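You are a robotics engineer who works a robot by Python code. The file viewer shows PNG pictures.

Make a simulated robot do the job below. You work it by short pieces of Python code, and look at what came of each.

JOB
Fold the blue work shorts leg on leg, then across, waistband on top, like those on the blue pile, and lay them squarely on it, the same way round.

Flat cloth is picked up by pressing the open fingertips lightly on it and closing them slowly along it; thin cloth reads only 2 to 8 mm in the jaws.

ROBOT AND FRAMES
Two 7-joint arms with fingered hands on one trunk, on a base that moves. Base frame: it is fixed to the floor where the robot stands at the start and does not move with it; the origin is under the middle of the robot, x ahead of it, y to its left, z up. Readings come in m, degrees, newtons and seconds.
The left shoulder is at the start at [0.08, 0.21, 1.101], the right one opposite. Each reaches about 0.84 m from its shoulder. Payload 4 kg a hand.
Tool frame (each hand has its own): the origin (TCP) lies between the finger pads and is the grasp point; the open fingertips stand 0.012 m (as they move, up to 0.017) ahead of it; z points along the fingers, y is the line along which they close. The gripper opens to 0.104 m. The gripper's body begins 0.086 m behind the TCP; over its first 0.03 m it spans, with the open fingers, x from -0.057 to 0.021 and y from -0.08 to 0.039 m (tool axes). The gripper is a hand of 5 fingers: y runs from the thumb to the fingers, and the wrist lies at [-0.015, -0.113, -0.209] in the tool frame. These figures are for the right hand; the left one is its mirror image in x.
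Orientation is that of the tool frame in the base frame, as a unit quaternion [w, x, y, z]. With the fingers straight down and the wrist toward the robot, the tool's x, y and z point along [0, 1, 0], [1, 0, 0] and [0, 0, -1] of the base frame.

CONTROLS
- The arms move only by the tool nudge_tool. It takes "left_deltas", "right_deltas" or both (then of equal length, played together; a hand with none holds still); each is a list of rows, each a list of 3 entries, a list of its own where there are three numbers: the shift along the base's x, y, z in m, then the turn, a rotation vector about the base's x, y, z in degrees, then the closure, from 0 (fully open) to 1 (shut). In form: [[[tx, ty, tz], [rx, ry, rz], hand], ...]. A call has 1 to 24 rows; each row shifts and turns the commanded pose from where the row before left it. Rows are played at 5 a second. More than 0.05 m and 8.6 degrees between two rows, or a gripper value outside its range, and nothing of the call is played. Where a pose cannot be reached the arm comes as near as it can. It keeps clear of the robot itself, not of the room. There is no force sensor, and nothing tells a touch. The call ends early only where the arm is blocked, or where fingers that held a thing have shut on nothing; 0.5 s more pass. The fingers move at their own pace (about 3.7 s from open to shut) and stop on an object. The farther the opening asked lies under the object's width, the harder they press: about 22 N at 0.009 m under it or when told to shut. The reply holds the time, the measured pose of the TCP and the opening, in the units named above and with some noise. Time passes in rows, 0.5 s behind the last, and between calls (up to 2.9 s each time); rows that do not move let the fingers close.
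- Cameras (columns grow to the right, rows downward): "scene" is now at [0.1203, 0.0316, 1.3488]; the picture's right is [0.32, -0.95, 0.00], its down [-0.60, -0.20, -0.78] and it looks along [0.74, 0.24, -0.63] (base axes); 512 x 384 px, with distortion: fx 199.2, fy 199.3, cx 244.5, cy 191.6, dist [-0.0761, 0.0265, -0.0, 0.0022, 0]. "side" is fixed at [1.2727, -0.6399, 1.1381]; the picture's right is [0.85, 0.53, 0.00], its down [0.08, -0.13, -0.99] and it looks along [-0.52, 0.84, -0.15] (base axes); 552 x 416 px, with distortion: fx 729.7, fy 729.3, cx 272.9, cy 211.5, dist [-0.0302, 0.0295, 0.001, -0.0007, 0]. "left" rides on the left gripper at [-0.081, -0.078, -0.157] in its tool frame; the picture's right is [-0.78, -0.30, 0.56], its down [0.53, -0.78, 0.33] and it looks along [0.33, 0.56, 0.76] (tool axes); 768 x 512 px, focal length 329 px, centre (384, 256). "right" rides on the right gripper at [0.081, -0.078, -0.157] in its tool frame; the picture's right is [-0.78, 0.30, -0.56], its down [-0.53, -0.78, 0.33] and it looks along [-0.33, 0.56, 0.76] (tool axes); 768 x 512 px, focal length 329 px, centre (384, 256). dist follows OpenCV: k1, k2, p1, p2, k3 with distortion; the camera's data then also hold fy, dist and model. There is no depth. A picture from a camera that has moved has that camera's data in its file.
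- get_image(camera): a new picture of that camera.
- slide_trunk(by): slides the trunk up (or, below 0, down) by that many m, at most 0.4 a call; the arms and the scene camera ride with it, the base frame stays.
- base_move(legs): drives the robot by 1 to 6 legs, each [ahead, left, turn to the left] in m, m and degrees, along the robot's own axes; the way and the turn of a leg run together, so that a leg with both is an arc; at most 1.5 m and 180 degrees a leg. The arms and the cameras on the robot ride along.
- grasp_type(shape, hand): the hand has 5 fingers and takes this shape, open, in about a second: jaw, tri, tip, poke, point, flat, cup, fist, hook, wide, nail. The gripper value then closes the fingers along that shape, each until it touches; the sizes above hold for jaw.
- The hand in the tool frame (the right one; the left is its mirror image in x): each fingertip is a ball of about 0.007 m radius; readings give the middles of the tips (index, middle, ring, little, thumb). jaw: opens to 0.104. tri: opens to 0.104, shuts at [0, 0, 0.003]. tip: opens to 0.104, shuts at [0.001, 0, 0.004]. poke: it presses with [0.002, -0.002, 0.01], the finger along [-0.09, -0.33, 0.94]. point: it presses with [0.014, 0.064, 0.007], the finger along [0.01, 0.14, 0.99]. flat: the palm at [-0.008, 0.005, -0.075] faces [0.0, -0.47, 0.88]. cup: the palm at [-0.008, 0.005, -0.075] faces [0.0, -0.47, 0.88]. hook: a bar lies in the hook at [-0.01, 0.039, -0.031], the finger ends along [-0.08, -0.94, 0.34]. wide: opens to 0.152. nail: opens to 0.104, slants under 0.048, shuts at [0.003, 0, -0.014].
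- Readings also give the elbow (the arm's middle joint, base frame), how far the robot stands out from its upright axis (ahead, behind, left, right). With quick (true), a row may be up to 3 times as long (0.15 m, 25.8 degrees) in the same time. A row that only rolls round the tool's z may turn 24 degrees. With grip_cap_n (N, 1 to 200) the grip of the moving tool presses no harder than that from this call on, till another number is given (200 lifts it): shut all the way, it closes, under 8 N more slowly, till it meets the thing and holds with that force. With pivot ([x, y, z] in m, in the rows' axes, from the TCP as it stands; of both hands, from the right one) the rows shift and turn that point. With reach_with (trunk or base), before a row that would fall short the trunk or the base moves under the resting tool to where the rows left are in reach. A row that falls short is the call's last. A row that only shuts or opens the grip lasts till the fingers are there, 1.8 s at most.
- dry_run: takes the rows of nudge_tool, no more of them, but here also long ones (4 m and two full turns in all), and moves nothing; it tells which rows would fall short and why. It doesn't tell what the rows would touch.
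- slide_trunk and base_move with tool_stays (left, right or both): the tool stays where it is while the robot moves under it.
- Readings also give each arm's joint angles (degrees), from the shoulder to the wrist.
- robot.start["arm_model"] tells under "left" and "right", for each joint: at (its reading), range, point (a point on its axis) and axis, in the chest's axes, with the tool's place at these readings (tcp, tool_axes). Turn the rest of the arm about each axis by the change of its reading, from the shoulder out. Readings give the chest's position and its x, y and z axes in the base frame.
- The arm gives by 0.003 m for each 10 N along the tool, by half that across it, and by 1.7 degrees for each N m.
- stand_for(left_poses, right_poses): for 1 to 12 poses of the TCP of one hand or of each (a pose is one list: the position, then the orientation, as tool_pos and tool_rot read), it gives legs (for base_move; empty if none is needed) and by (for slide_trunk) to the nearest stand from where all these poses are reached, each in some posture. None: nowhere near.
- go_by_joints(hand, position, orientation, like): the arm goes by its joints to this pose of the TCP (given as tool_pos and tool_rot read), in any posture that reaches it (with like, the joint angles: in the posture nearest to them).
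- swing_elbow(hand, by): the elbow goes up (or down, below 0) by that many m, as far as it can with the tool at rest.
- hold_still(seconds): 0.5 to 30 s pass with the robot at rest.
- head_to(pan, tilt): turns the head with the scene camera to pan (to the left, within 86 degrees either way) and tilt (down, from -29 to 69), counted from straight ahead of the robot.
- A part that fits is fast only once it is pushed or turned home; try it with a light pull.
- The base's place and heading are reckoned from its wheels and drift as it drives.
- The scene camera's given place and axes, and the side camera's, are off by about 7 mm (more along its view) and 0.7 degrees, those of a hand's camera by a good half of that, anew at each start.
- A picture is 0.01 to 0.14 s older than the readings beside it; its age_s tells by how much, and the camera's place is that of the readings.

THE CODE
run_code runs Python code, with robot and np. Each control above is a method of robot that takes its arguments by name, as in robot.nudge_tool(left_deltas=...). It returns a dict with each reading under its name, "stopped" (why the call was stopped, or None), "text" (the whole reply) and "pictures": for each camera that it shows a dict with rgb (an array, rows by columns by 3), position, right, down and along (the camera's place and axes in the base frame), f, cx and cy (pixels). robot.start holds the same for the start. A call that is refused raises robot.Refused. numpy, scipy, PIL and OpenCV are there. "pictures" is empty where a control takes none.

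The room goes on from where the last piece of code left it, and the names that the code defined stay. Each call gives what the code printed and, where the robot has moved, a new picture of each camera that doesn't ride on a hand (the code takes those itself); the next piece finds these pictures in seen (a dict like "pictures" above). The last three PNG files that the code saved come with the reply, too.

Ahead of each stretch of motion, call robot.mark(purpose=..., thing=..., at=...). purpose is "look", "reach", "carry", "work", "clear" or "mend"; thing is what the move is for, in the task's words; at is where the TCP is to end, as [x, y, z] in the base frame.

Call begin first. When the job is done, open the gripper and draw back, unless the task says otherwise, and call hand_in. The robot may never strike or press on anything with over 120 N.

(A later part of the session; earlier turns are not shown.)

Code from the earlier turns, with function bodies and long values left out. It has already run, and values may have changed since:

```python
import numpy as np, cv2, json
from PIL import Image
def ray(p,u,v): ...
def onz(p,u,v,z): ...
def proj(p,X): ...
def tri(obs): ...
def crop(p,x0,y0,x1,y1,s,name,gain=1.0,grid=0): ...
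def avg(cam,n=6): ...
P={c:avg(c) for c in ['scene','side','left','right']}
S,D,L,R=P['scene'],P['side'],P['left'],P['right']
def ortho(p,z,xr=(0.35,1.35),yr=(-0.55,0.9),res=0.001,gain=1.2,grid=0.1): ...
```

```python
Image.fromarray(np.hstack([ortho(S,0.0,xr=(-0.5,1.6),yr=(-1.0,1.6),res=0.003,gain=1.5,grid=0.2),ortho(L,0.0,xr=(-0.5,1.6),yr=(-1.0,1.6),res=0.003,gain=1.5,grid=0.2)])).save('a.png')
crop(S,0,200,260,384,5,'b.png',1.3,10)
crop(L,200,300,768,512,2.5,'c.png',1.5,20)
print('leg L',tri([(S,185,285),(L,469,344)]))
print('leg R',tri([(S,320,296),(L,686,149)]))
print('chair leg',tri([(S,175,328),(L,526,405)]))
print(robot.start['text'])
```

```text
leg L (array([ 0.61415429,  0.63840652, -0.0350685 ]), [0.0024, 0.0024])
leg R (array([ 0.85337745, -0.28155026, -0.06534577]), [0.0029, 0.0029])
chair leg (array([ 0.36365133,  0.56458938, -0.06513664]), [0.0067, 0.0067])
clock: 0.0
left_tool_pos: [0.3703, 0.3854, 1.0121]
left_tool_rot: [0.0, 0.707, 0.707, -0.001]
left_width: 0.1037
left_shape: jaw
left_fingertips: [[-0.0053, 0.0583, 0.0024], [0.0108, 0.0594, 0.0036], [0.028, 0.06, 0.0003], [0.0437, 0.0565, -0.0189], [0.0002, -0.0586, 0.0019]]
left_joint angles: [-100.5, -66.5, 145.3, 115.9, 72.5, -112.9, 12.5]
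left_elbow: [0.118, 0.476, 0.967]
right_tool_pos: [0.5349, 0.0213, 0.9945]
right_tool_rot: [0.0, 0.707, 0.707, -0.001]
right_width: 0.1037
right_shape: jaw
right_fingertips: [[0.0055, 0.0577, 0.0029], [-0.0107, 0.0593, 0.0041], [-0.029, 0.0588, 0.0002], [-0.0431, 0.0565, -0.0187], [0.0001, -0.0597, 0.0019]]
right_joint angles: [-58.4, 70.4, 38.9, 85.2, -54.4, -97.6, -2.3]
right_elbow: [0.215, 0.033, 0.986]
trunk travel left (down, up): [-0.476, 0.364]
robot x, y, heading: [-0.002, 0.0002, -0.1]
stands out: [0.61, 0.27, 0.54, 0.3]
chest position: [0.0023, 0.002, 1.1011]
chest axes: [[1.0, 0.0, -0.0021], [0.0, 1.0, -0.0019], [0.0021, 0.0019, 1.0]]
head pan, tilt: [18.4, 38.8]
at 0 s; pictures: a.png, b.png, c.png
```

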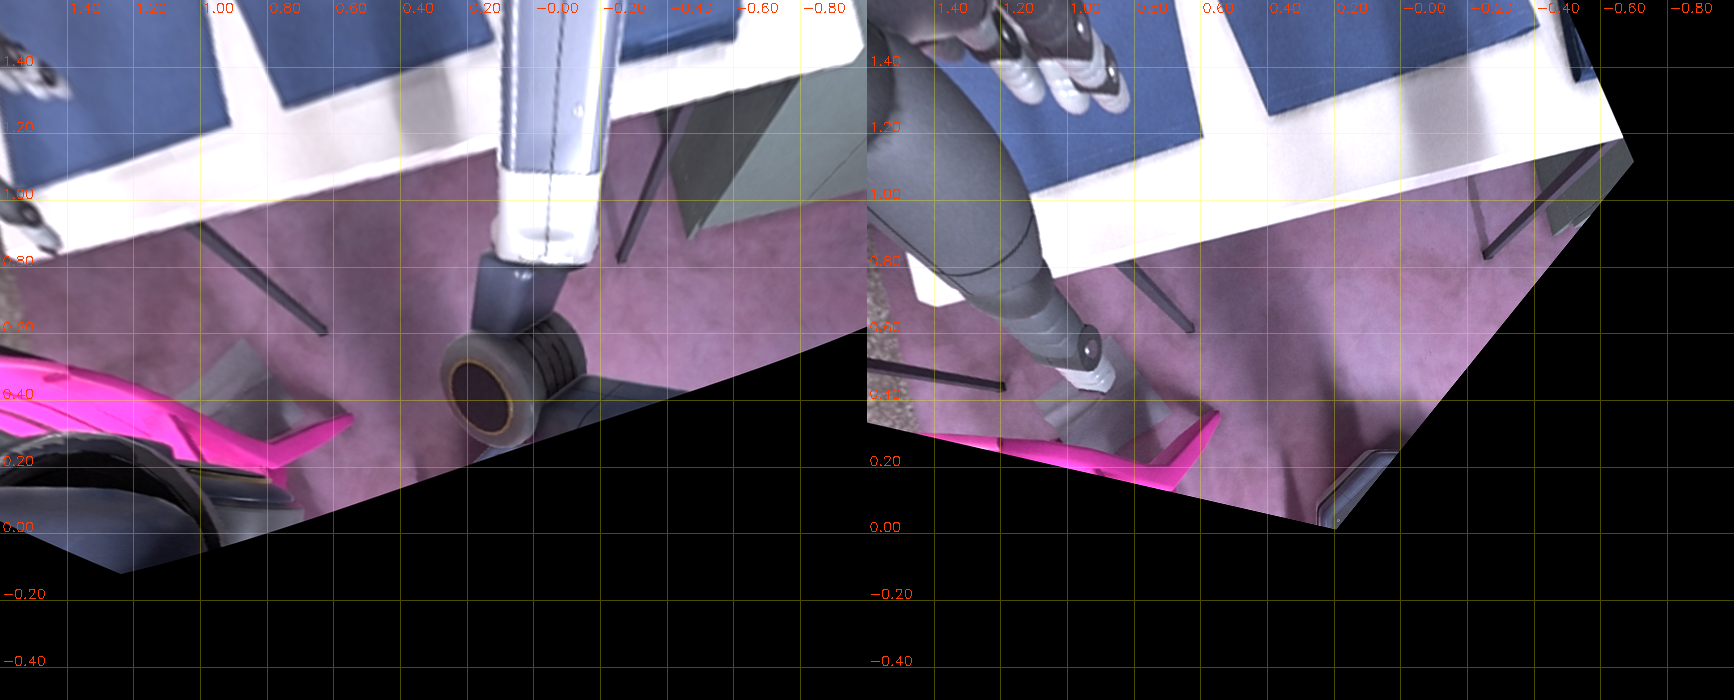

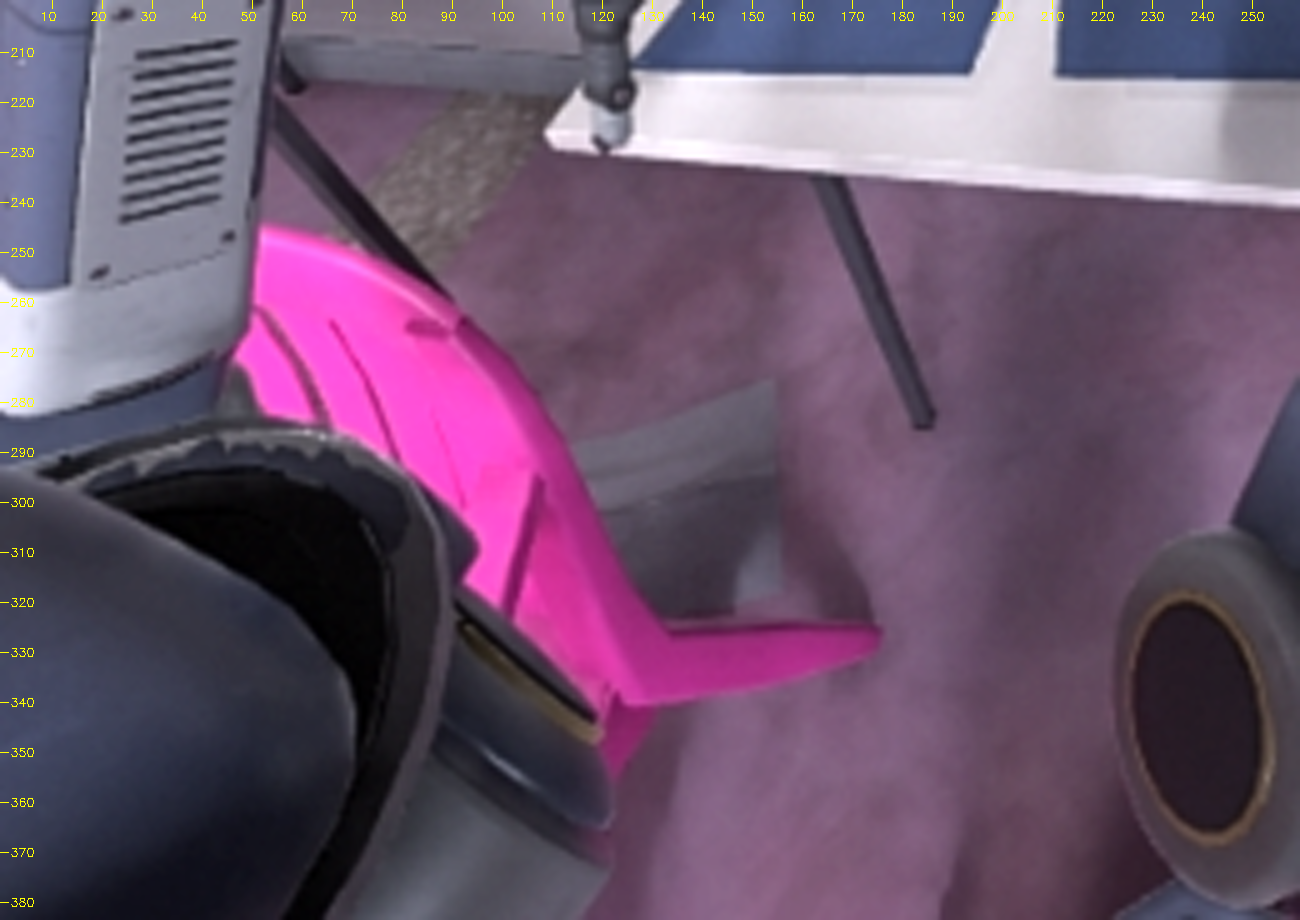

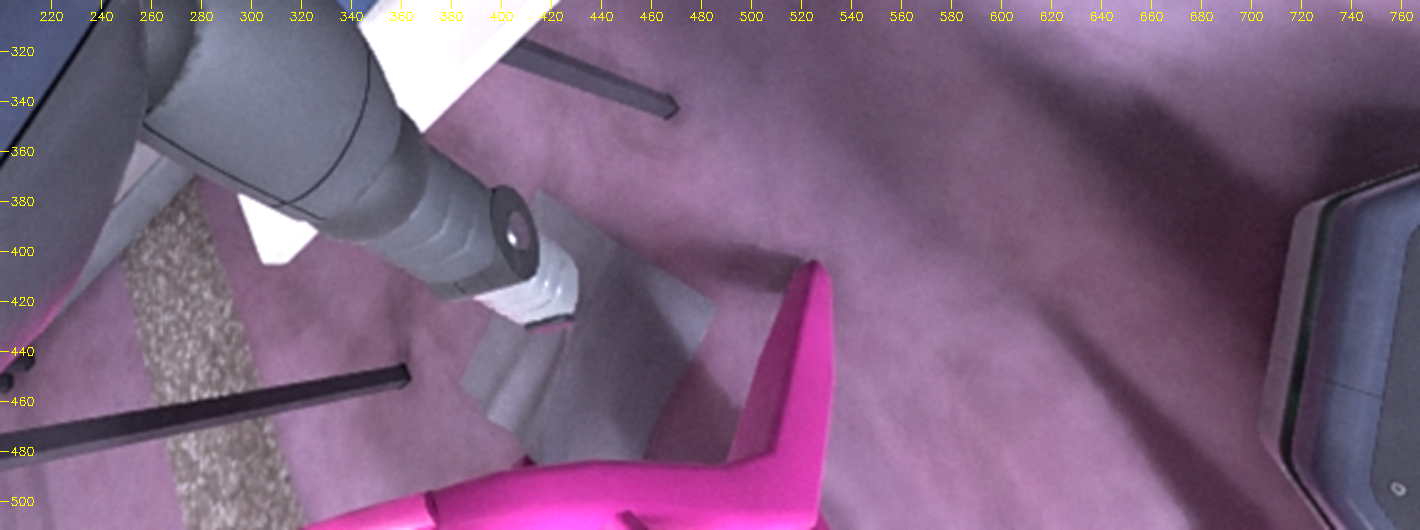

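```python
from scipy.spatial.transform import Rotation as Ro
from scipy.optimize import least_squares
AM=robot.start['arm_model']
def rotm(a,t):
    K=np.array([[0,-a[2],a[1]],[a[2],0,-a[0]],[-a[1],a[0],0]]);return np.eye(3)+np.sin(t)*K+(1-np.cos(t))*K@K
MD={h:dict(at=np.array(AM[h]['at']),pt=np.array(AM[h]['point']),ax=np.array(AM[h]['axis'])/np.linalg.norm(AM[h]['axis'],axis=1)[:,None],tcp=np.array(AM[h]['tcp']),R=Ro.from_matrix(np.array(AM[h]['tool_axes']).T).as_matrix(),rng=np.array(AM[h]['range'])) for h in AM}
def fk(h,q):
    m=MD[h];Rm=np.eye(3);t=np.zeros(3);pts=[];axs=[]
    for i in range(7):
        p=Rm@m['pt'][i]+t;a=Rm@m['ax'][i];pts.append(p);axs.append(a)
        Ri=rotm(m['ax'][i],np.radians(q[i]-m['at'][i]))
        t=Rm@(m['pt'][i]-Ri@m['pt'][i])+t;Rm=Rm@Ri
    return Rm@m['tcp']+t,Rm@m['R'],np.array(pts),np.array(axs)
np.set_printoptions(precision=3,suppress=True,linewidth=160)
for h in MD:
    p,Rm,pts,axs=fk(h,np.zeros(7));print(h,p,'\n',Rm,'\n',np.hstack([pts,axs]));print('wrist in tool',Rm.T@(pts[5]-p),Rm.T@(pts[6]-p),Rm.T@axs[6])
def Q(Rm):
    q=Ro.from_matrix(Rm).as_quat();return [float(q[3]),float(q[0]),float(q[1]),float(q[2])]
def RQ(q): return Ro.from_quat([q[1],q[2],q[3],q[0]]).as_matrix()
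def Rz(d): return Ro.from_euler('z',d,degrees=True).as_matrix()
R0=np.array([[0,1,0],[1,0,0],[0,0,-1.]]).T
print(robot.stand_for(left_poses=[[0.52,0.65,0.79]+Q(Rz(-30)@R0),[0.71,0.09,0.79]+Q(Rz(-30)@R0)],right_poses=[[0.97,0.67,0.79]+Q(Rz(70)@R0),[1.07,0.34,0.79]+Q(Rz(70)@R0)]))
print(robot.dry_run(right_deltas=[[[0,-0.2,0],[0,0,0],0]]))
```

```text
left [ 0.044  0.195 -0.835] 
 [[ 0.     0.8   -0.6  ]
 [ 1.     0.001  0.002]
 [ 0.002 -0.6   -0.8  ]] 
 [[ 0.078  0.208  0.071 -0.002 -0.002  1.   ]
 [ 0.078  0.208  0.001  0.    -1.    -0.002]
 [ 0.078  0.208 -0.089 -0.002 -0.002  1.   ]
 [ 0.058  0.208 -0.299  0.    -1.    -0.002]
 [ 0.078  0.209 -0.395 -0.002 -0.002  1.   ]
 [ 0.079  0.209 -0.599 -0.    -1.    -0.002]
 [ 0.079  0.209 -0.669 -0.002 -0.002  1.   ]]
wrist in tool [ 0.015 -0.114 -0.209] [ 0.015 -0.071 -0.153] [-0.    -0.602 -0.799]
right [ 0.044 -0.195 -0.835] 
 [[ 0.     0.8   -0.6  ]
 [ 1.     0.001  0.002]
 [ 0.002 -0.6   -0.8  ]] 
 [[ 0.078 -0.212  0.07   0.002  0.002 -1.   ]
 [ 0.078 -0.212 -0.     0.    -1.    -0.002]
 [ 0.078 -0.212 -0.09   0.002  0.002 -1.   ]
 [ 0.058 -0.211 -0.3    0.    -1.    -0.002]
 [ 0.079 -0.211 -0.396  0.002  0.002 -1.   ]
 [ 0.079 -0.211 -0.6   -0.    -1.    -0.002]
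 [ 0.079 -0.211 -0.67   0.002  0.002 -1.   ]]
wrist in tool [-0.015 -0.113 -0.209] [-0.015 -0.071 -0.153] [-0.     0.602  0.799]
{'stopped': None, 'text': 'legs: [[0.525, 0.3, 0.0], [0.0, 0.0, 30.0]]\nby: 0.0', 'legs': [[0.525, 0.3, 0.0], [0.0, 0.0, 30.0]], 'by': 0.0, 'pictures': {}}
{'stopped': None, 'text': 'every row is in reach\nright fingertips at the last pose, as now bent (base frame): [[0.592, -0.174, 0.992], [0.593, -0.191, 0.991], [0.593, -0.208, 0.995], [0.591, -0.223, 1.014], [0.475, -0.18, 0.993]]', 'every row is in reach': '', 'right fingertips at the last pose, as now bent (base frame)': [[0.592, -0.174, 0.992], [0.593, -0.191, 0.991], [0.593, -0.208, 0.995], [0.591, -0.223, 1.014], [0.475, -0.18, 0.993]], 'pictures': {}}
at 0 s; pictures: scene, side
```

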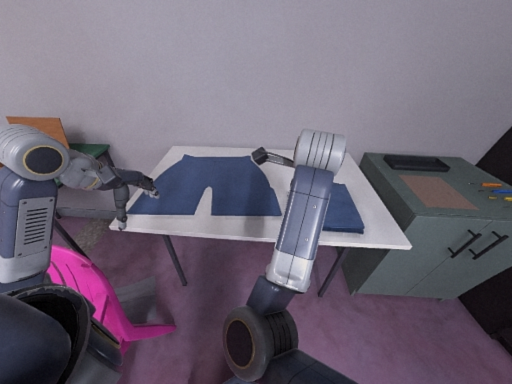

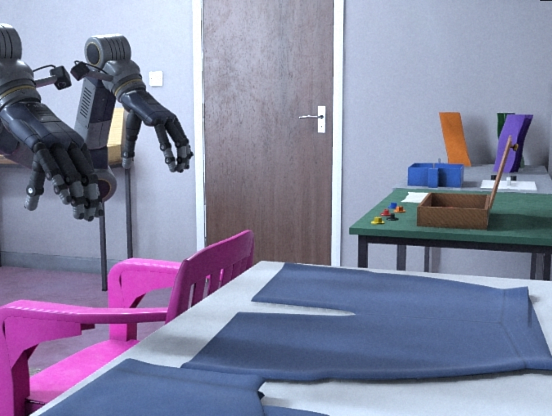

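```python
import time
C=np.array([0.773,0.423]);TH=18.2;ZT=0.782
U=Rz(TH)@np.array([1,0,0.]);V=Rz(TH)@np.array([0,1,0.]);Z=np.array([0,0,1.])
def W(u,v,h=0): return np.array([C[0],C[1],ZT+h])+u*U+v*V
def RA(a,d): return rotm(np.array(a,float)/np.linalg.norm(a),np.radians(d))
def segd(p1,q1,p2,q2):
    d1=q1-p1;d2=q2-p2;r=p1-p2;a=d1@d1+1e-12;e=d2@d2+1e-12;f=d2@r;c=d1@r;b=d1@d2;den=a*e-b*b
    s=min(max((b*f-c*e)/den,0),1) if den>1e-9 else 0
    t=(b*s+f)/e
    if t<0:t=0;s=min(max(-c/a,0),1)
    elif t>1:t=1;s=min(max((b-c)/a,0),1)
    return np.linalg.norm(p1+d1*s-p2-d2*t)
def caps(h,q):
    p,Rm,pts,axs=fk(h,q);sx=1 if h=='right' else -1
    cam=p+Rm@np.array([0.081*sx,-0.078,-0.157])
    return p,Rm,pts,[(pts[1],pts[3],0.055),(pts[3],pts[5],0.05),(pts[5],p+Rm@np.array([-0.015*sx,-0.02,-0.08]),0.05),(p+Rm@np.array([-0.015*sx,0,-0.08]),p+Rm@np.array([-0.01*sx,0,-0.03]),0.035),(cam,cam,0.03)]
BODY=[(np.array([0,0,-0.8]),np.array([0,0,0.0]),0.125),(np.array([0.03,0,0.2]),np.array([0.03,0,0.26]),0.1)]
def ik(h,p,Rm,q0,w=0.002,qn=None):
    m=MD[h]
    def f(q):
        pp,RR,_,_=fk(h,q)
        return np.r_[(pp-p)*10,Ro.from_matrix(RR@Rm.T).as_rotvec(),w*np.radians(q-(q0 if qn is None else qn))]
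    s=least_squares(f,np.clip(q0,m['rng'][:,0]+1,m['rng'][:,1]-1),bounds=(m['rng'][:,0],m['rng'][:,1]),max_nfev=60)
    r=f(s.x);return s.x,np.linalg.norm(r[:3])/10,np.degrees(np.linalg.norm(r[3:6]))
def tochest(b,p,Rm):
    Rb=Rz(b[2]);return Rb.T@(p-np.array([b[0],b[1],b[3]])),Rb.T@Rm
NT=Rz(13.2)@np.array([1,0,0.])
def edge(b): return 0.574-b[0]*NT[0]-b[1]*NT[1]
# quick wrist-reach table for far hand
for hd in [0,20,35,50]:
  for by in [0.0,0.1,0.2,0.26]:
    bx=(0.574-0.22-by*NT[1])/NT[0];b=[bx,by,hd,1.0]
    out=[]
    for h,sy in [('left',.21),('right',-.21)]:
        sh=np.array([bx,by,0])+Rz(hd)@np.array([0.08,sy,0])
        out+= [np.linalg.norm((W(0.255,v)-sh)[:2]) for v in (0.17,-0.17)]
    print(hd,by,round(bx,3),np.round(out,2))
```

```text
0 0.0 0.364 [0.69 0.64 1.02 0.83]
0 0.1 0.34 [0.65 0.65 0.95 0.79]
0 0.2 0.317 [0.62 0.68 0.88 0.76]
0 0.26 0.303 [0.61 0.7  0.84 0.74]
20 0.0 0.364 [0.74 0.71 0.95 0.76]
20 0.1 0.34 [0.71 0.73 0.87 0.71]
20 0.2 0.317 [0.69 0.75 0.81 0.68]
20 0.26 0.303 [0.68 0.78 0.77 0.67]
35 0.0 0.364 [0.79 0.77 0.89 0.7 ]
35 0.1 0.34 [0.76 0.78 0.82 0.65]
35 0.2 0.317 [0.74 0.81 0.75 0.63]
35 0.26 0.303 [0.74 0.83 0.71 0.62]
50 0.0 0.364 [0.85 0.83 0.83 0.64]
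50 0.1 0.34 [0.82 0.84 0.76 0.6 ]
50 0.2 0.317 [0.8  0.86 0.69 0.58]
50 0.26 0.303 [0.8  0.88 0.65 0.57]
at 0 s; pictures: none, as the robot has not moved
```

```python
def ori(h,ydir,psi=0,phi=0):
    # ydir: heading (deg, rel. to U) of tool y ; psi: lean about tool y, index side down ; phi: turn about U
    Rm=Rz(TH+ydir)@R0
    Rm=Rm@RA([0,1,0],-psi if h=='right' else psi)
    return RA(U,phi)@Rm
print(ori('right',90,30)[:,0],ori('left',-90,30)[:,0])
def clear(cl,cr):
    d=min(segd(a[0],a[1],b[0],b[1])-a[2]-b[2] for a in cl for b in cr)
    return d
def bodyclear(c): return min(segd(a[0],a[1],b[0],b[1])-a[2]-b[2] for a in c[1:] for b in BODY)
# closed-form-ish family of IK solutions by sampling
def swivel_sols(h,p,Rm,n=24):
    m=MD[h];sx=1 if h=='right' else -1
    w=p+Rm@np.array([-0.015*sx,-0.1135,-0.209]);s=m['pt'][1];d=np.linalg.norm(w-s)
    if d>0.597: return []
    a=(w-s)/d;e1=np.cross(a,Z);e1/=np.linalg.norm(e1);e2=np.cross(a,e1)
    L1=0.3007;r=np.sqrt(L1**2-d*d/4);out=[]
    off=np.degrees(np.arctan2(0.02,0.3))
    RF0=MD[h].setdefault('Rq0',fk(h,np.zeros(7))[1]);sg=1 if h=='left' else -1
    for t in np.linspace(-180,180,n,endpoint=False):
        k=np.cos(np.radians(t))*e2+np.sin(np.radians(t))*e1
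        E=s+a*d/2+r*k;ua=(E-s)/L1;fa=(w-E)/L1
        ax=np.cross(ua,fa);ax/=np.linalg.norm(ax)  # elbow axis (=-y of link)
        q4=np.degrees(np.arccos(np.clip(ua@fa,-1,1)))-2*off
        ud=rotm(ax,np.radians(off))@ua
        R3=np.stack([np.cross(-ax,-ud),-ax,-ud],1)
        e=Ro.from_matrix(R3).as_euler('ZYZ',degrees=True)
        R4=R3@RA([0,-1,0],q4);ew=Ro.from_matrix(R4.T@Rm@RF0.T).as_euler('ZYZ',degrees=True)
        wr=lambda x:(x+180)%360-180
        for e_ in [(e[0],-e[1],e[2]),(wr(e[0]+180),e[1],wr(e[2]+180))]:
            for w_ in [(ew[0],-ew[1],ew[2]),(wr(ew[0]+180),ew[1],wr(ew[2]+180))]:
                q=np.array([sg*e_[0],e_[1],sg*e_[2],q4,sg*w_[0],w_[1],sg*w_[2]])
                mg=min((q-m['rng'][:,0]).min(),(m['rng'][:,1]-q).min())
                if mg>0: out.append((t,q,mg,E))
    return out
for h in MD:
    so=swivel_sols(h,MD[h]['tcp'],MD[h]['R'])
    for t,q,mg,E in so: print(h,t,q.round(),round(mg),np.round(fk(h,q)[0]-MD[h]['tcp'],3))
```

```text
[-0.823 -0.27  -0.5  ] [0.823 0.27  0.5  ]
left -75.0 [102.  92. -61. 116.  95. -80.  16.] 5 [-0.    -0.     0.001]
left -75.0 [ 102.   92.  -61.  116.  -85.   80. -164.] 5 [-0.    -0.001  0.   ]
left -60.0 [ 95.  81. -52. 116.  87. -92.  16.] 12 [-0.    -0.     0.001]
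left -60.0 [  95.   81.  -52.  116.  -93.   92. -164.] 8 [-0.    -0.001  0.   ]
left -45.0 [  86.   72.  -42.  116.   79. -105.   15.] 10 [-0.    -0.     0.001]
left -45.0 [  86.   72.  -42.  116. -101.  105. -165.] 7 [-0.    -0.001  0.   ]
left 90.0 [ -13.  103.   68.  116.  -74. -111.  -96.] 4 [-0.001 -0.     0.   ]
left 90.0 [-13. 103.  68. 116. 106. 111.  84.] 4 [-0. -0.  0.]
left 105.0 [-18. 115.  75. 116. -83. -99. -99.] 9 [-0.001 -0.     0.   ]
left 105.0 [-18. 115.  75. 116.  97.  99.  81.] 9 [-0. -0.  0.]
right -120.0 [ -75.  121.  102.   85. -119.  -45.   -6.] 3 [-0.    -0.     0.001]
right -105.0 [ -77.  111.   91.   85. -105.  -54.  -10.] 13 [-0.    -0.     0.001]
right -105.0 [-77. 111.  91.  85.  75.  54. 170.] 2 [-0.    -0.     0.001]
right -90.0 [-76. 101.  80.  85. -93. -64. -12.] 23 [-0.    -0.     0.001]
right -90.0 [-76. 101.  80.  85.  87.  64. 168.] 4 [-0.    -0.     0.001]
right -75.0 [-73.  91.  69.  85. -82. -74. -12.] 33 [-0.    -0.     0.001]
right -75.0 [-73.  91.  69.  85.  98.  74. 168.] 4 [-0.    -0.     0.001]
right -60.0 [-69.  82.  58.  85. -71. -84.  -9.] 31 [-0.    -0.     0.001]
right -60.0 [-69.  82.  58.  85. 109.  84. 171.] 1 [-0.    -0.     0.001]
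right -45.0 [-62.  74.  45.  85. -60. -94.  -5.] 21 [-0.    -0.     0.001]
right -30.0 [ -54.   68.   32.   85.  -48. -102.    1.] 13 [-0.    -0.     0.001]
right -15.0 [ -44.   63.   16.   85.  -35. -109.    9.] 6 [-0.    -0.     0.001]
right -15.0 [ -44.   63.   16.   85.  145.  109. -171.] 1 [-0.    -0.     0.001]
right 0.0 [ -32.   62.   -0.   85.  -21. -113.   18.] 2 [-0.    -0.     0.001]
right 0.0 [ -32.   62.   -0.   85.  159.  113. -162.] 2 [-0.    -0.     0.001]
right 45.0 [  -2.   74.  -45.   85.   26. -112.   51.] 3 [-0.    -0.     0.001]
right 45.0 [  -2.   74.  -45.   85. -154.  112. -129.] 3 [-0.    -0.     0.001]
right 60.0 [   4.   82.  -58.   85.   40. -106.   60.] 9 [-0.    -0.     0.001]
right 60.0 [   4.   82.  -58.   85. -140.  106. -120.] 9 [-0.    -0.     0.001]
right 75.0 [  9.  91. -69.  85.  53. -99.  67.] 16 [-0.    -0.     0.001]
right 75.0 [   9.   91.  -69.   85. -127.   99. -113.] 16 [-0.    -0.     0.001]
right 90.0 [ 11. 101. -80.  85.  64. -90.  72.] 23 [-0.    -0.     0.001]
right 90.0 [  11.  101.  -80.   85. -116.   90. -108.] 23 [-0.    -0.     0.001]
right 105.0 [ 12. 111. -91.  85.  75. -81.  76.] 13 [-0.    -0.     0.001]
right 105.0 [  12.  111.  -91.   85. -105.   81. -104.] 13 [-0.    -0.     0.001]
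right 120.0 [  11.  121. -102.   85.   86.  -71.   78.] 3 [-0.    -0.     0.001]
right 120.0 [  11.  121. -102.   85.  -94.   71. -102.] 3 [-0.    -0.     0.001]
at 0 s; pictures: none, as the robot has not moved
```

```python
def capsE(h,p,Rm,E):
    sx=1 if h=='right' else -1;s=MD[h]['pt'][1];w=p+Rm@np.array([-0.015*sx,-0.1135,-0.209]);cam=p+Rm@np.array([0.081*sx,-0.078,-0.157])
    return [(s,E,0.055),(E,w,0.05),(w,p+Rm@np.array([-0.015*sx,-0.02,-0.08]),0.05),(p+Rm@np.array([-0.015*sx,0,-0.08]),p+Rm@np.array([-0.01*sx,0,-0.03]),0.035),(cam,cam,0.03)]
def opts(h,b,p,Rm):
    pc,Rc=tochest(b,p,Rm);o=[]
    for t,q,mg,E in swivel_sols(h,pc,Rc,18):
        sg=1 if h=='right' else -1
        if not(-25<=sg*t<=125) or q[1]<0 or q[5]>30 or mg<4: continue
        if E[2]+b[3]<ZT+0.1: continue
        c=capsE(h,pc,Rc,E)
        bc=bodyclear(c)
        if bc<0.0: continue
        o.append((t,q,mg,c,bc))
    return o
def score(b,PL,PR,verb=False):
    best=1
    for (pl,Rl),(pr,Rr) in zip(PL,PR):
        orr=opts('right',b,pr,Rr)
        if not orr:
            if verb: print('R none');continue
            return -1
        ol=opts('left',b,pl,Rl)
        if not ol:
            if verb: print('L none');continue
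            return -1
        s=-1
        for a in ol:
            for c in orr:
                m=min(a[2]/300,c[2]/300,a[4]+0.02,c[4]+0.02)
                if m<=s: continue
                cl=clear(a[3],c[3]);m=min(m,cl)
                if m>s: s=m;bb=(a[0],a[1].round(),c[0],c[1].round(),round(cl,3))
        if verb: print(round(s,3),*bb)
        best=min(best,s)
        if best<-0.02 and not verb: return best
    return best
def arc(u,r,th,k=0.92): return W(u,r*np.cos(np.radians(th)),0.008+k*r*np.sin(np.radians(th)))
ths=[0,180,90,135,45]
res=[];t0=time.time()
for hd in [20,35,50,65]:
  for by in [0.05,0.13,0.2,0.26]:
    for zt in [1.0,1.15]:
      bx=(0.574-0.21-by*NT[1])/NT[0];b=[bx,by,hd,zt]
      for yl in [-90,90,0]:
       for yr in [90,0]:
        PL=[(arc(-0.155,0.30,t),ori('left',yl,0 if yl!=-90 else 10,0)) for t in ths]
        PR=[(arc(0.255,0.175,t),ori('right',yr,35 if yr==90 else 0,0 )) for t in ths]
        s=score(b,PL,PR);res.append((round(s,3),hd,by,zt,yl,yr))
print(time.time()-t0)
for r in sorted(res,reverse=True)[:25]: print(r)
```

```text
2.1647679805755615
(np.float64(0.025), 50, 0.13, 1.0, -90, 90)
(np.float64(0.021), 65, 0.13, 1.15, -90, 90)
(np.float64(0.02), 35, 0.2, 1.0, -90, 90)
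(np.float64(0.018), 35, 0.26, 1.15, -90, 90)
(np.float64(0.012), 50, 0.2, 1.15, -90, 90)
(np.float64(-0.001), 50, 0.2, 1.0, -90, 90)
(np.float64(-0.001), 50, 0.2, 1.0, -90, 0)
(np.float64(-0.002), 35, 0.26, 1.0, -90, 90)
(np.float64(-0.009), 65, 0.13, 1.0, -90, 90)
(np.float64(-0.009), 65, 0.13, 1.0, -90, 0)
(np.float64(-0.02), 50, 0.26, 1.0, -90, 90)
(np.float64(-0.028), 65, 0.2, 1.0, -90, 90)
(np.float64(-0.03), 50, 0.26, 1.0, -90, 0)
(np.float64(-0.032), 50, 0.26, 1.15, -90, 90)
(np.float64(-0.032), 35, 0.26, 1.15, 0, 90)
(np.float64(-0.034), 50, 0.26, 1.15, -90, 0)
(np.float64(-0.037), 65, 0.2, 1.0, -90, 0)
(np.float64(-0.041), 50, 0.2, 1.15, 0, 90)
(np.float64(-0.042), 65, 0.2, 1.15, -90, 90)
(np.float64(-0.042), 65, 0.2, 1.15, -90, 0)
(np.float64(-0.045), 65, 0.26, 1.15, -90, 0)
(np.float64(-0.048), 65, 0.13, 1.15, 0, 90)
(np.float64(-0.05), 65, 0.26, 1.15, -90, 90)
(np.float64(-0.051), 65, 0.26, 1.0, -90, 0)
(np.float64(-0.051), 65, 0.2, 1.15, 0, 90)
at 0 s; pictures: none, as the robot has not moved
```

```python
print('chair top near',tri([(S,92,263),(D,185,259)]), tri([(S,92,263),(D,185,259),(L,372,500)]))
print('chair armrest @z .62',onz(D,165,316,0.62),onz(D,5,312,0.62),onz(D,5,312,0.66))
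res=[];t0=time.time()
for hd in [35,45,55]:
  for by in [0.12,0.16,0.2]:
    for zt in [1.0,1.06,1.12,1.18]:
      bx=(0.574-0.21-by*NT[1])/NT[0];b=[bx,by,hd,zt]
      for pl in [0,20]:
       for pr in [25,40]:
        for fl,fr in [(0,0),(25,25)]:
         PL=[(arc(-0.155,0.30,t),ori('left',-90,pl,fl*t/180)) for t in ths]
         PR=[(arc(0.255,0.175,t),ori('right',90,pr,fr*t/180 )) for t in ths]
         s=score(b,PL,PR);res.append((round(float(s),3),hd,by,zt,pl,pr,fl))
print(time.time()-t0)
for r in sorted(res,reverse=True)[:25]: print(r)
print(ori('right',90,0,25)[:,2]@V)
```

```text
chair top near (array([0.276, 0.592, 0.793]), [0.0021, 0.0021]) (array([0.281, 0.591, 0.794]), [0.0042, 0.0044, 0.0067])
chair armrest @z .62 [0.145 0.671 0.62 ] [-0.212  0.486  0.62 ] [-0.098  0.399  0.66 ]
5.738909959793091
(0.068, 55, 0.12, 1.12, 0, 40, 0)
(0.059, 55, 0.12, 1.12, 20, 40, 0)
(0.05, 45, 0.2, 1.18, 0, 40, 0)
(0.049, 45, 0.16, 1.06, 20, 40, 0)
(0.049, 45, 0.16, 1.06, 0, 40, 0)
(0.048, 55, 0.12, 1.06, 0, 40, 0)
(0.048, 45, 0.2, 1.12, 0, 40, 0)
(0.046, 55, 0.16, 1.18, 0, 40, 0)
(0.045, 55, 0.12, 1.06, 20, 40, 0)
(0.045, 45, 0.2, 1.06, 0, 40, 0)
(0.044, 55, 0.16, 1.18, 20, 40, 0)
(0.042, 55, 0.16, 1.12, 0, 40, 0)
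(0.042, 55, 0.16, 1.12, 0, 25, 0)
(0.042, 55, 0.16, 1.06, 0, 40, 0)
(0.042, 45, 0.2, 1.18, 20, 40, 0)
(0.04, 35, 0.2, 1.06, 20, 40, 0)
(0.04, 35, 0.2, 1.06, 0, 40, 0)
(0.039, 45, 0.16, 1.12, 20, 40, 0)
(0.039, 45, 0.16, 1.12, 0, 40, 0)
(0.033, 35, 0.2, 1.0, 20, 40, 0)
(0.033, 35, 0.2, 1.0, 0, 40, 0)
(0.029, 45, 0.16, 1.0, 0, 40, 0)
(0.028, 55, 0.16, 1.06, 0, 25, 0)
(0.027, 45, 0.2, 1.06, 0, 25, 0)
(0.026, 45, 0.16, 1.0, 20, 40, 0)
0.42261826174069944
at 0 s; pictures: none, as the robot has not moved
```

```python
for n,uv in dict(wn=(317,268),wf=(348,151.5),ff=(475,186),hem1=(392,130),hem2=(398,128)).items(): print(n,onz(R,*uv,0.807 if n[0]!='h' else 0.795))
for n,uv in dict(fn=(363.5,227.5),ff=(344.5,184),fnb=(362.5,233)).items(): print(n,onz(S,*uv,0.803 if n!='fnb' else 0.782))
robot.mark(purpose='look',thing='floor and table edge in front of the robot',at=[0.535,0.021,0.995])
r=robot.head_to(pan=-15,tilt=56)
print(r['text'])
S1=avg('scene',3)
crop(S1,0,0,512,384,3,'a.png',1.4,20)
```

```text
wn [0.638 0.026 0.807]
wf [0.825 0.064 0.807]
ff [ 0.97  -0.177  0.807]
hem1 [0.949 0.017 0.795]
hem2 [0.965 0.009 0.795]
fn [ 0.701 -0.232  0.803]
ff [ 0.963 -0.18   0.803]
fnb [ 0.694 -0.235  0.782]
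clock: 1.4
left_tool_pos: [0.3708, 0.3852, 1.0122]
left_tool_rot: [0.0, 0.707, 0.707, -0.002]
left_width: 0.1037
left_shape: jaw
left_fingertips: [[-0.0053, 0.0583, 0.0024], [0.0108, 0.0594, 0.0036], [0.028, 0.06, 0.0003], [0.0437, 0.0565, -0.0189], [0.0002, -0.0586, 0.0019]]
left_joint angles: [-100.6, -66.6, 145.2, 115.8, 72.5, -112.9, 12.5]
left_elbow: [0.118, 0.476, 0.967]
right_tool_pos: [0.5352, 0.0214, 0.9943]
right_tool_rot: [0.001, 0.707, 0.707, -0.002]
right_width: 0.1037
right_shape: jaw
right_fingertips: [[0.0055, 0.0577, 0.0029], [-0.0107, 0.0593, 0.0041], [-0.029, 0.0588, 0.0002], [-0.0431, 0.0565, -0.0187], [0.0001, -0.0597, 0.0019]]
right_joint angles: [-58.3, 70.5, 38.9, 85.1, -54.4, -97.6, -2.3]
right_elbow: [0.215, 0.033, 0.986]
trunk travel left (down, up): [-0.476, 0.364]
robot x, y, heading: [-0.002, 0.0002, -0.1]
stands out: [0.61, 0.27, 0.54, 0.3]
chest position: [0.0023, 0.002, 1.1011]
chest axes: [[1.0, 0.0, -0.0021], [0.0, 1.0, -0.0018], [0.0021, 0.0018, 1.0]]
head pan, tilt: [-15.0, 55.9]
at 1 s; pictures: scene, side, a.png
```

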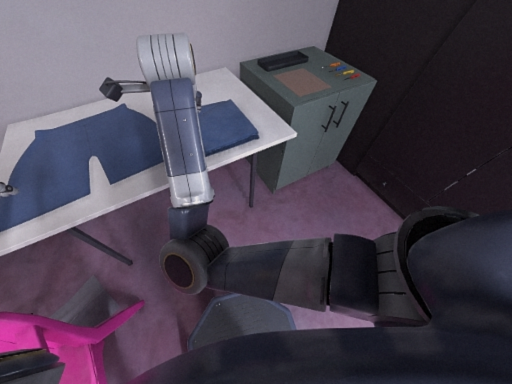

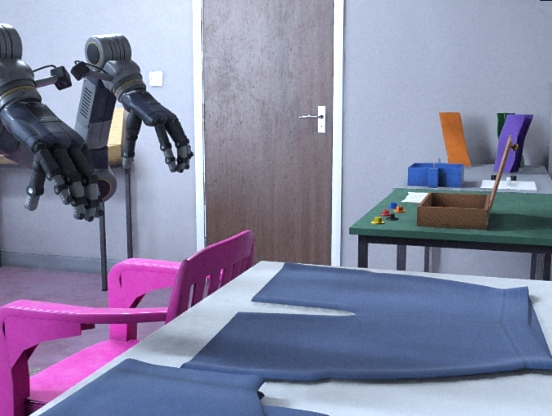

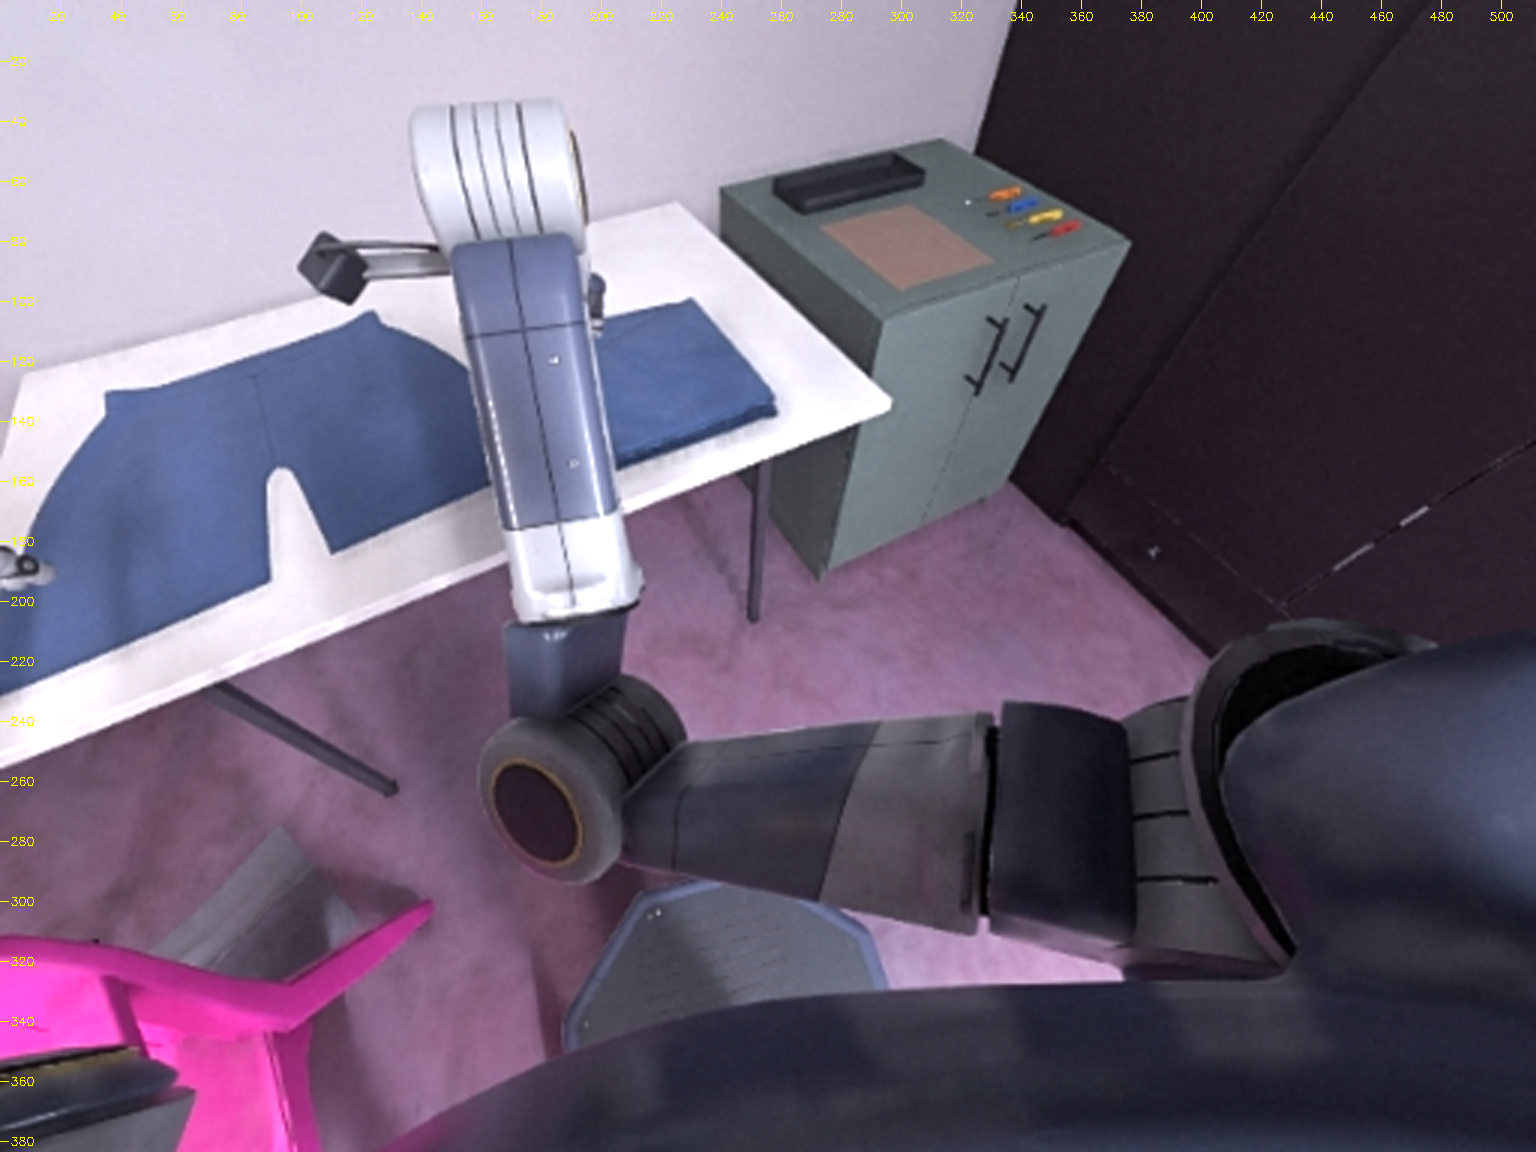

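```python
print(S1['position'],onz(S1,250,329,0.78))
ths=[0,30,60,90,120,150,180]
for hd,by,zt,pl,pr,fl,fr in [(52,0.14,1.10,0,35,0,0),(52,0.14,1.10,0,35,25,10),(52,0.14,1.14,0,30,25,0)]:
    bx=(0.574-0.20-by*NT[1])/NT[0];b=[bx,by,hd,zt];print(b)
    PL=[(arc(-0.155,0.30,t),ori('left',-90,pl,fl*t/180)) for t in ths]
    PR=[(arc(0.255,0.175,t),ori('right',90,pr,fr*t/180 )) for t in ths]
    score(b,PL,PR,True)
    print([round(float(np.linalg.norm(tochest(b,p+Rm@np.array([-0.015,-0.1135,-0.209]),Rm)[0]-MD['right']['pt'][1])),3) for p,Rm in PR])
    print([round(float(np.linalg.norm(tochest(b,p+Rm@np.array([0.015,-0.1135,-0.209]),Rm)[0]-MD['left']['pt'][1])),3) for p,Rm in PL])
```

```text
[ 0.106 -0.017  1.324] [ 0.089 -0.026  0.78 ]
[np.float64(0.35131295180609373), 0.14, 52, 1.1]
0.077 -100.0 [  30.   84. -104.   48.  130.  -88. -111.] -20.0 [ -7.  65.  22.  25.   3. -44. -80.] 0.248
0.074 -100.0 [ 33.  99. -97.  61. 137. -93. -96.] -20.0 [ -8.  66.  22.  40.   2. -59. -78.] 0.24
0.056 -80.0 [ 27.  98. -72.  72. 129. -98. -68.] -20.0 [ -4.  66.  22.  54.   4. -74. -81.] 0.177
0.074 -80.0 [ 11. 102. -67.  79. 126. -89. -46.] -20.0 [  3.  63.  23.  66.   9. -87. -86.] 0.108
0.087 -80.0 [-11.  98. -71.  79. 113. -79. -31.] 60.0 [ 58.  74. -64.  73.  75. -60. -62.] 0.091
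0.029 -120.0 [ -30.  111. -112.   72.  141.  -46.  -41.] 80.0 [ 70.  79. -86.  74.  95. -44. -72.] 0.029
0.085 -100.0 [ -36.   85. -105.   63.  114.  -42.  -36.] 100.0 [  70.   82. -107.   69.  121.  -27.  -91.] 0.085
[0.577, 0.551, 0.515, 0.481, 0.459, 0.457, 0.473]
[0.531, 0.498, 0.462, 0.438, 0.439, 0.461, 0.491]
[np.float64(0.35131295180609373), 0.14, 52, 1.1]
0.077 -100.0 [  30.   84. -104.   48.  130.  -88. -111.] -20.0 [ -7.  65.  22.  25.   3. -44. -80.] 0.248
0.079 -100.0 [ 33. 100. -96.  63. 134. -91. -94.] -20.0 [ -7.  65.  22.  41.   3. -59. -79.] 0.238
0.049 -80.0 [  24.  100.  -70.   74.  122. -100.  -64.] -20.0 [ -4.  64.  22.  56.   7. -74. -81.] 0.179
0.057 -80.0 [  3. 104. -66.  77. 117. -98. -40.] -20.0 [  4.  61.  23.  68.  14. -85. -86.] 0.111
0.07 -80.0 [-23. 101. -70.  70. 104. -94. -26.] 40.0 [ 53.  62. -47.  74.  67. -66. -68.] 0.075
-0.016 -120.0 [ -45.  110. -114.   57.  128.  -69.  -30.] 60.0 [ 71.  66. -70.  73.  90. -51. -79.] -0.016
0.012 -120.0 [ -58.   93. -121.   42.  122.  -62.  -31.] 120.0 [  68.   90. -125.   66.    5.   25.   42.] 0.012
[0.577, 0.548, 0.511, 0.476, 0.457, 0.459, 0.481]
[0.531, 0.49, 0.454, 0.445, 0.467, 0.508, 0.546]
[np.float64(0.35131295180609373), 0.14, 52, 1.14]
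R none
0.091 -100.0 [ 33.  96. -98.  64. 131. -88. -95.] -20.0 [ -5.  67.  22.  31.   4. -56. -78.] 0.243
0.061 -80.0 [ 25.  95. -73.  78. 119. -97. -65.] -20.0 [ -3.  65.  22.  49.   6. -73. -81.] 0.174
0.07 -80.0 [  5. 100. -69.  81. 114. -94. -40.] -20.0 [  4.  61.  23.  61.  10. -85. -86.] 0.087
0.08 -80.0 [-21.  96. -73.  74. 101. -90. -26.] 100.0 [  59.   93. -100.   68.  113.  -38.  -67.] 0.08
-0.01 -120.0 [ -45.  106. -116.   58.  126.  -64.  -30.] 120.0 [  62.   98. -121.   67.  150.  -27.  -97.] -0.01
0.029 -100.0 [ -57.   82. -103.   39.  102.  -65.  -30.] 120.0 [  62.   88. -125.   61.  -21.   25.   67.] 0.029
[0.597, 0.568, 0.53, 0.495, 0.476, 0.477, 0.497]
[0.54, 0.488, 0.443, 0.429, 0.455, 0.505, 0.553]
at 1 s; pictures: none, as the robot has not moved
```

```python
ST={}
def upd(r):
    for k,v in r.items():
        if k not in('text','pictures','stopped'): ST[k]=v
    if r.get('stopped'): print('STOPPED',r['stopped']);print(r['text'])
    return r
upd(r)
def pose(h): return np.array(ST[h+'_tool_pos']),RQ(ST[h+'_tool_rot'])
def show():
    for h in('left','right'):
        p,Rm=pose(h);tips=np.array(ST[h+'_fingertips'])
        print(h,np.round(p,4).tolist(),'w',ST[h+'_width'],'q',ST[h+'_joint angles'],'elb',ST[h+'_elbow'])
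        print('   tips tool',tips[[0,1,2,4]].tolist(),' z',np.round((p+tips@Rm.T)[:,2],4).tolist())
    print('base',ST['robot x, y, heading'],'chest',ST['chest position'],'t',ST['clock'])
CMD={h:[*pose(h),0.0] for h in('left','right')}
def rowsfor(h,way,start=None):
    p,Rm,c=start or CMD[h];out=[]
    for pp,RR,cc in way:
        out.append([(np.array(pp)-p).tolist(),Ro.from_matrix(RR@Rm.T).as_rotvec(degrees=True).tolist(),float(np.clip(cc,0,1))]);p,Rm=np.array(pp),RR
    return out
def lin(a,b,n,ease=True):
    rv=Ro.from_matrix(b[1]@a[1].T).as_rotvec();o=[]
    for i in range(1,n+1):
        s=i/n
        if ease: s=0.5*s+0.5*(0.5-0.5*np.cos(np.pi*s))
        o.append((a[0]+(np.array(b[0])-a[0])*s,Ro.from_rotvec(rv*s).as_matrix()@a[1],a[2]+(b[2]-a[2])*i/n))
    return o
def play(left=None,right=None,dry=False,**kw):
    a={}
    if left is not None:a['left_deltas']=rowsfor('left',left)
    if right is not None:a['right_deltas']=rowsfor('right',right)
    if dry:
        r=robot.dry_run(**a);print(r['text']);return r
    r=upd(robot.nudge_tool(**a,**kw))
    for h,w in(('left',left),('right',right)):
        if w is not None:
            CMD[h]=list(w[-1]) if not r['stopped'] else [*pose(h),w[-1][2]]
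    extra=[k for k in r if k not in robot.start]
    if extra: print({k:r[k] for k in extra})
    return r
bA=[0.348,0.16,50,1.101]
def atstart(p,Rm):
    pc,Rc=tochest(bA,p,Rm);return pc+np.array([0,0,1.101]),Rc
pR,RR_=atstart(W(0.25,0.155,0.13),ori('right',90,32))
pL,RL_=atstart(W(-0.15,0.29,0.16),ori('left',-90,0))
print(pR,pL)
for h,p,Rm in(('right',pR,RR_),('left',pL,RL_)):
    for o in opts(h,[0,0,0,1.101],p,Rm): print(h,o[0],o[1].round(),round(o[2]))
wR=lin(CMD['right'],(pR,RR_,0.42),14)
play(right=wR,dry=True)
```

```text
[ 0.769 -0.157  0.912] [0.5   0.169 0.942]
right -20.0 [ -8.  70.  21.  41.   2. -67. -76.] 39
right 0.0 [ -1.  69.  -0.  41.  17. -66. -69.] 39
right 20.0 [  6.  70. -21.  41.  33. -63. -62.] 39
right 40.0 [ 12.  74. -42.  41.  49. -58. -56.] 39
right 60.0 [ 17.  80. -62.  41.  65. -52. -51.] 39
right 80.0 [ 19.  86. -81.  41.  82. -46. -48.] 38
right 100.0 [  19.   93. -100.   41.  101.  -39.  -49.] 31
right 120.0 [  17.  100. -119.   41.  124.  -32.  -53.] 24
left -120.0 [  33.  110. -114.   60.  155.  -89. -105.] 9
left -100.0 [ 36. 100. -96.  60. 138. -95. -96.] 20
left -80.0 [  35.   90.  -79.   60.  122. -103.  -90.] 12
every row is in reach
right fingertips at the last pose, as now bent (base frame): [[0.795, -0.107, 0.907], [0.808, -0.114, 0.915], [0.819, -0.12, 0.928], [0.82, -0.124, 0.952], [0.737, -0.209, 0.911]]
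at 1 s; pictures: scene, side
```

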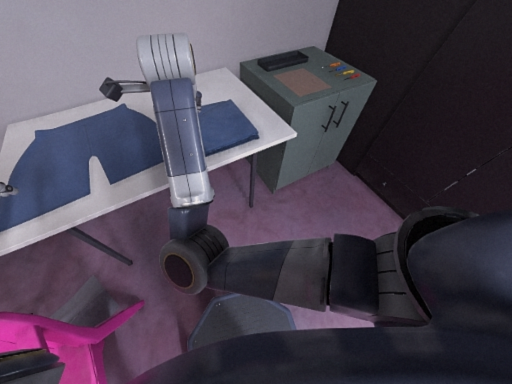

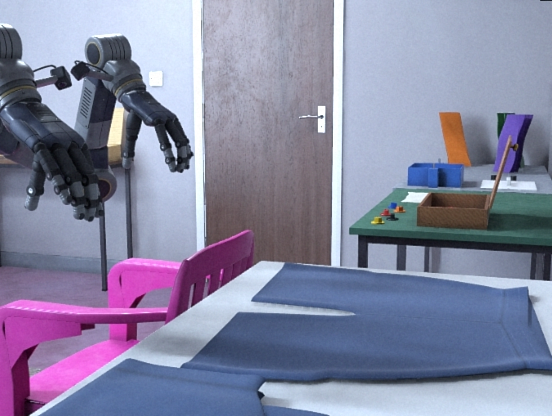

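```python
robot.mark(purpose='reach',thing='waistband corner of the blue work shorts',at=W(0.25,0.155,0.13).tolist())
wR=lin(CMD['right'],(pR+np.array([0,0,0.02]),RR_,0.42),14)
r=play(right=wR);show()
S2=avg('scene',4);R2=avg('right',3)
Image.fromarray(R2['rgb']).save('a.png')
Image.fromarray(ortho(S2,0.805,xr=(0.55,1.1),yr=(-0.35,0.25),res=0.0006,gain=1.5,grid=0.05)).save('b.png')
```

```text
{"right joints allow a turn about the tool's z of": [130.0, -30.0]}
left [0.3709, 0.385, 1.0122] w 0.1037 q [-100.5, -66.6, 145.4, 115.8, 72.7, -112.9, 12.4] elb [0.118, 0.476, 0.966]
   tips tool [[-0.0053, 0.0583, 0.0024], [0.0108, 0.0594, 0.0036], [0.028, 0.06, 0.0003], [0.0002, -0.0586, 0.0019]]  z [1.0097, 1.0084, 1.0117, 1.0308, 1.0105]
right [0.7687, -0.1572, 0.9318] w 0.0577 q [-14.1, 75.2, 39.4, 42.9, -12.8, -69.9, -82.4] elb [0.354, -0.128, 1.009]
   tips tool [[0.0055, 0.0368, 0.004], [-0.0106, 0.0355, 0.0044], [-0.0267, 0.0378, -0.0004], [-0.0005, -0.0343, 0.0038]]  z [0.9254, 0.9335, 0.9461, 0.9642, 0.9289]
base [-0.002, 0.0002, -0.1] chest [0.0031, 0.0011, 1.1007] t 4.6
at 5 s; pictures: scene, side, a.png, b.png
```

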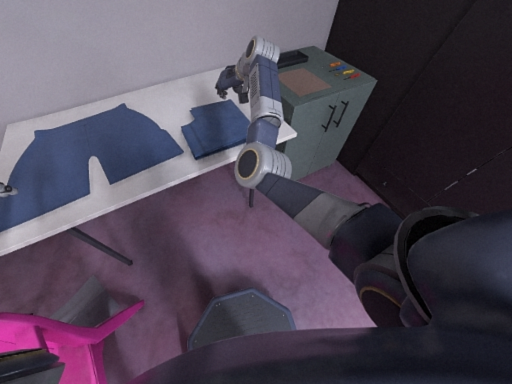

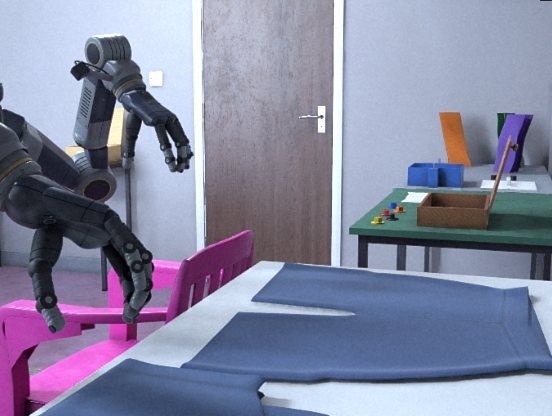

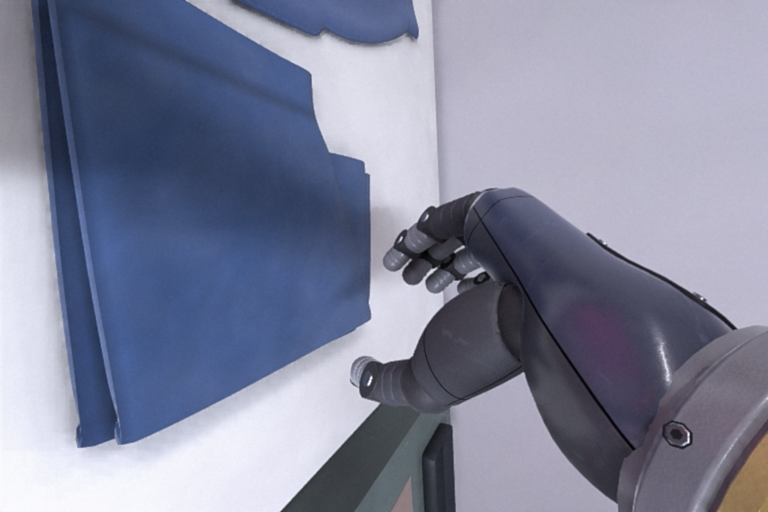

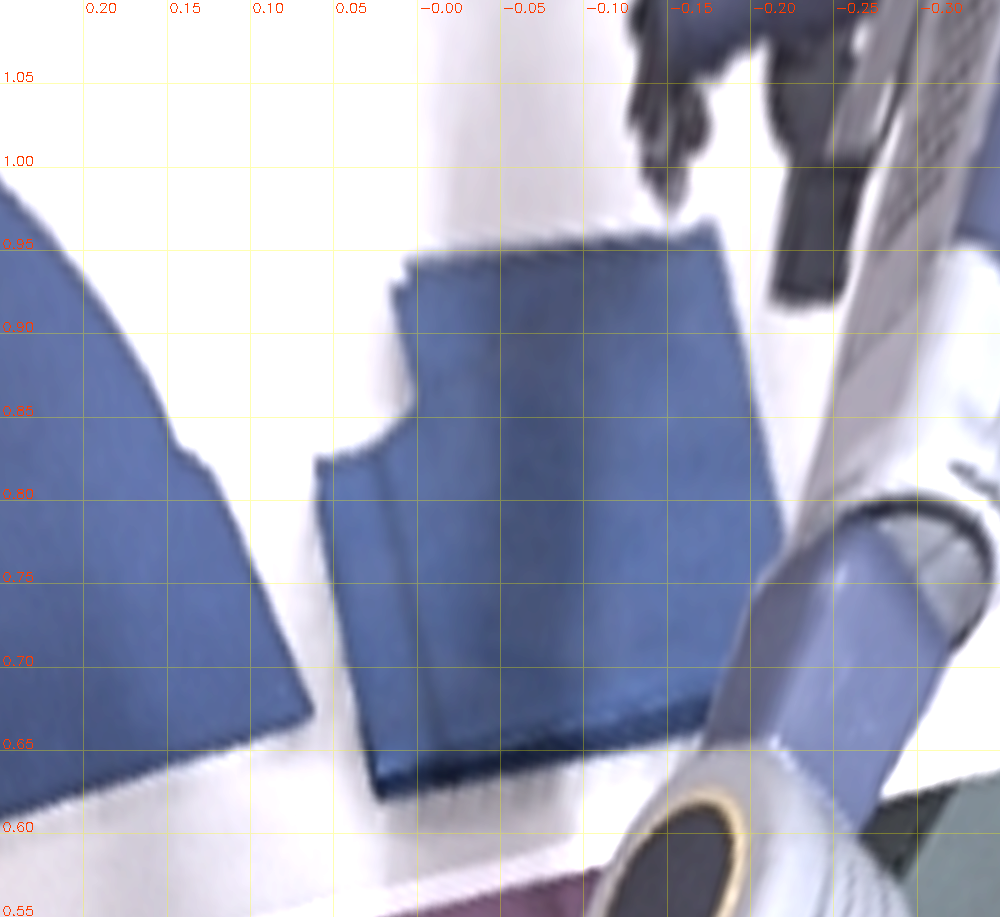

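```python
crop(R2,220,0,450,200,5,'a.png',1.3,10)
crop(R2,50,290,400,460,4,'b.png',1.3,10)
Image.fromarray(ortho(R2,0.806,xr=(0.55,1.1),yr=(-0.35,0.25),res=0.0006,gain=1.3,grid=0.05)).save('c.png')
p,Rm=pose('right');print(proj(R2,p+np.array(ST['right_fingertips'])@Rm.T))
```

```text
[[389.805 263.233]
 [407.782 277.902]
 [431.262 285.443]
 [461.236 292.072]
 [360.115 375.471]]
at 5 s; pictures: a.png, b.png, c.png
```

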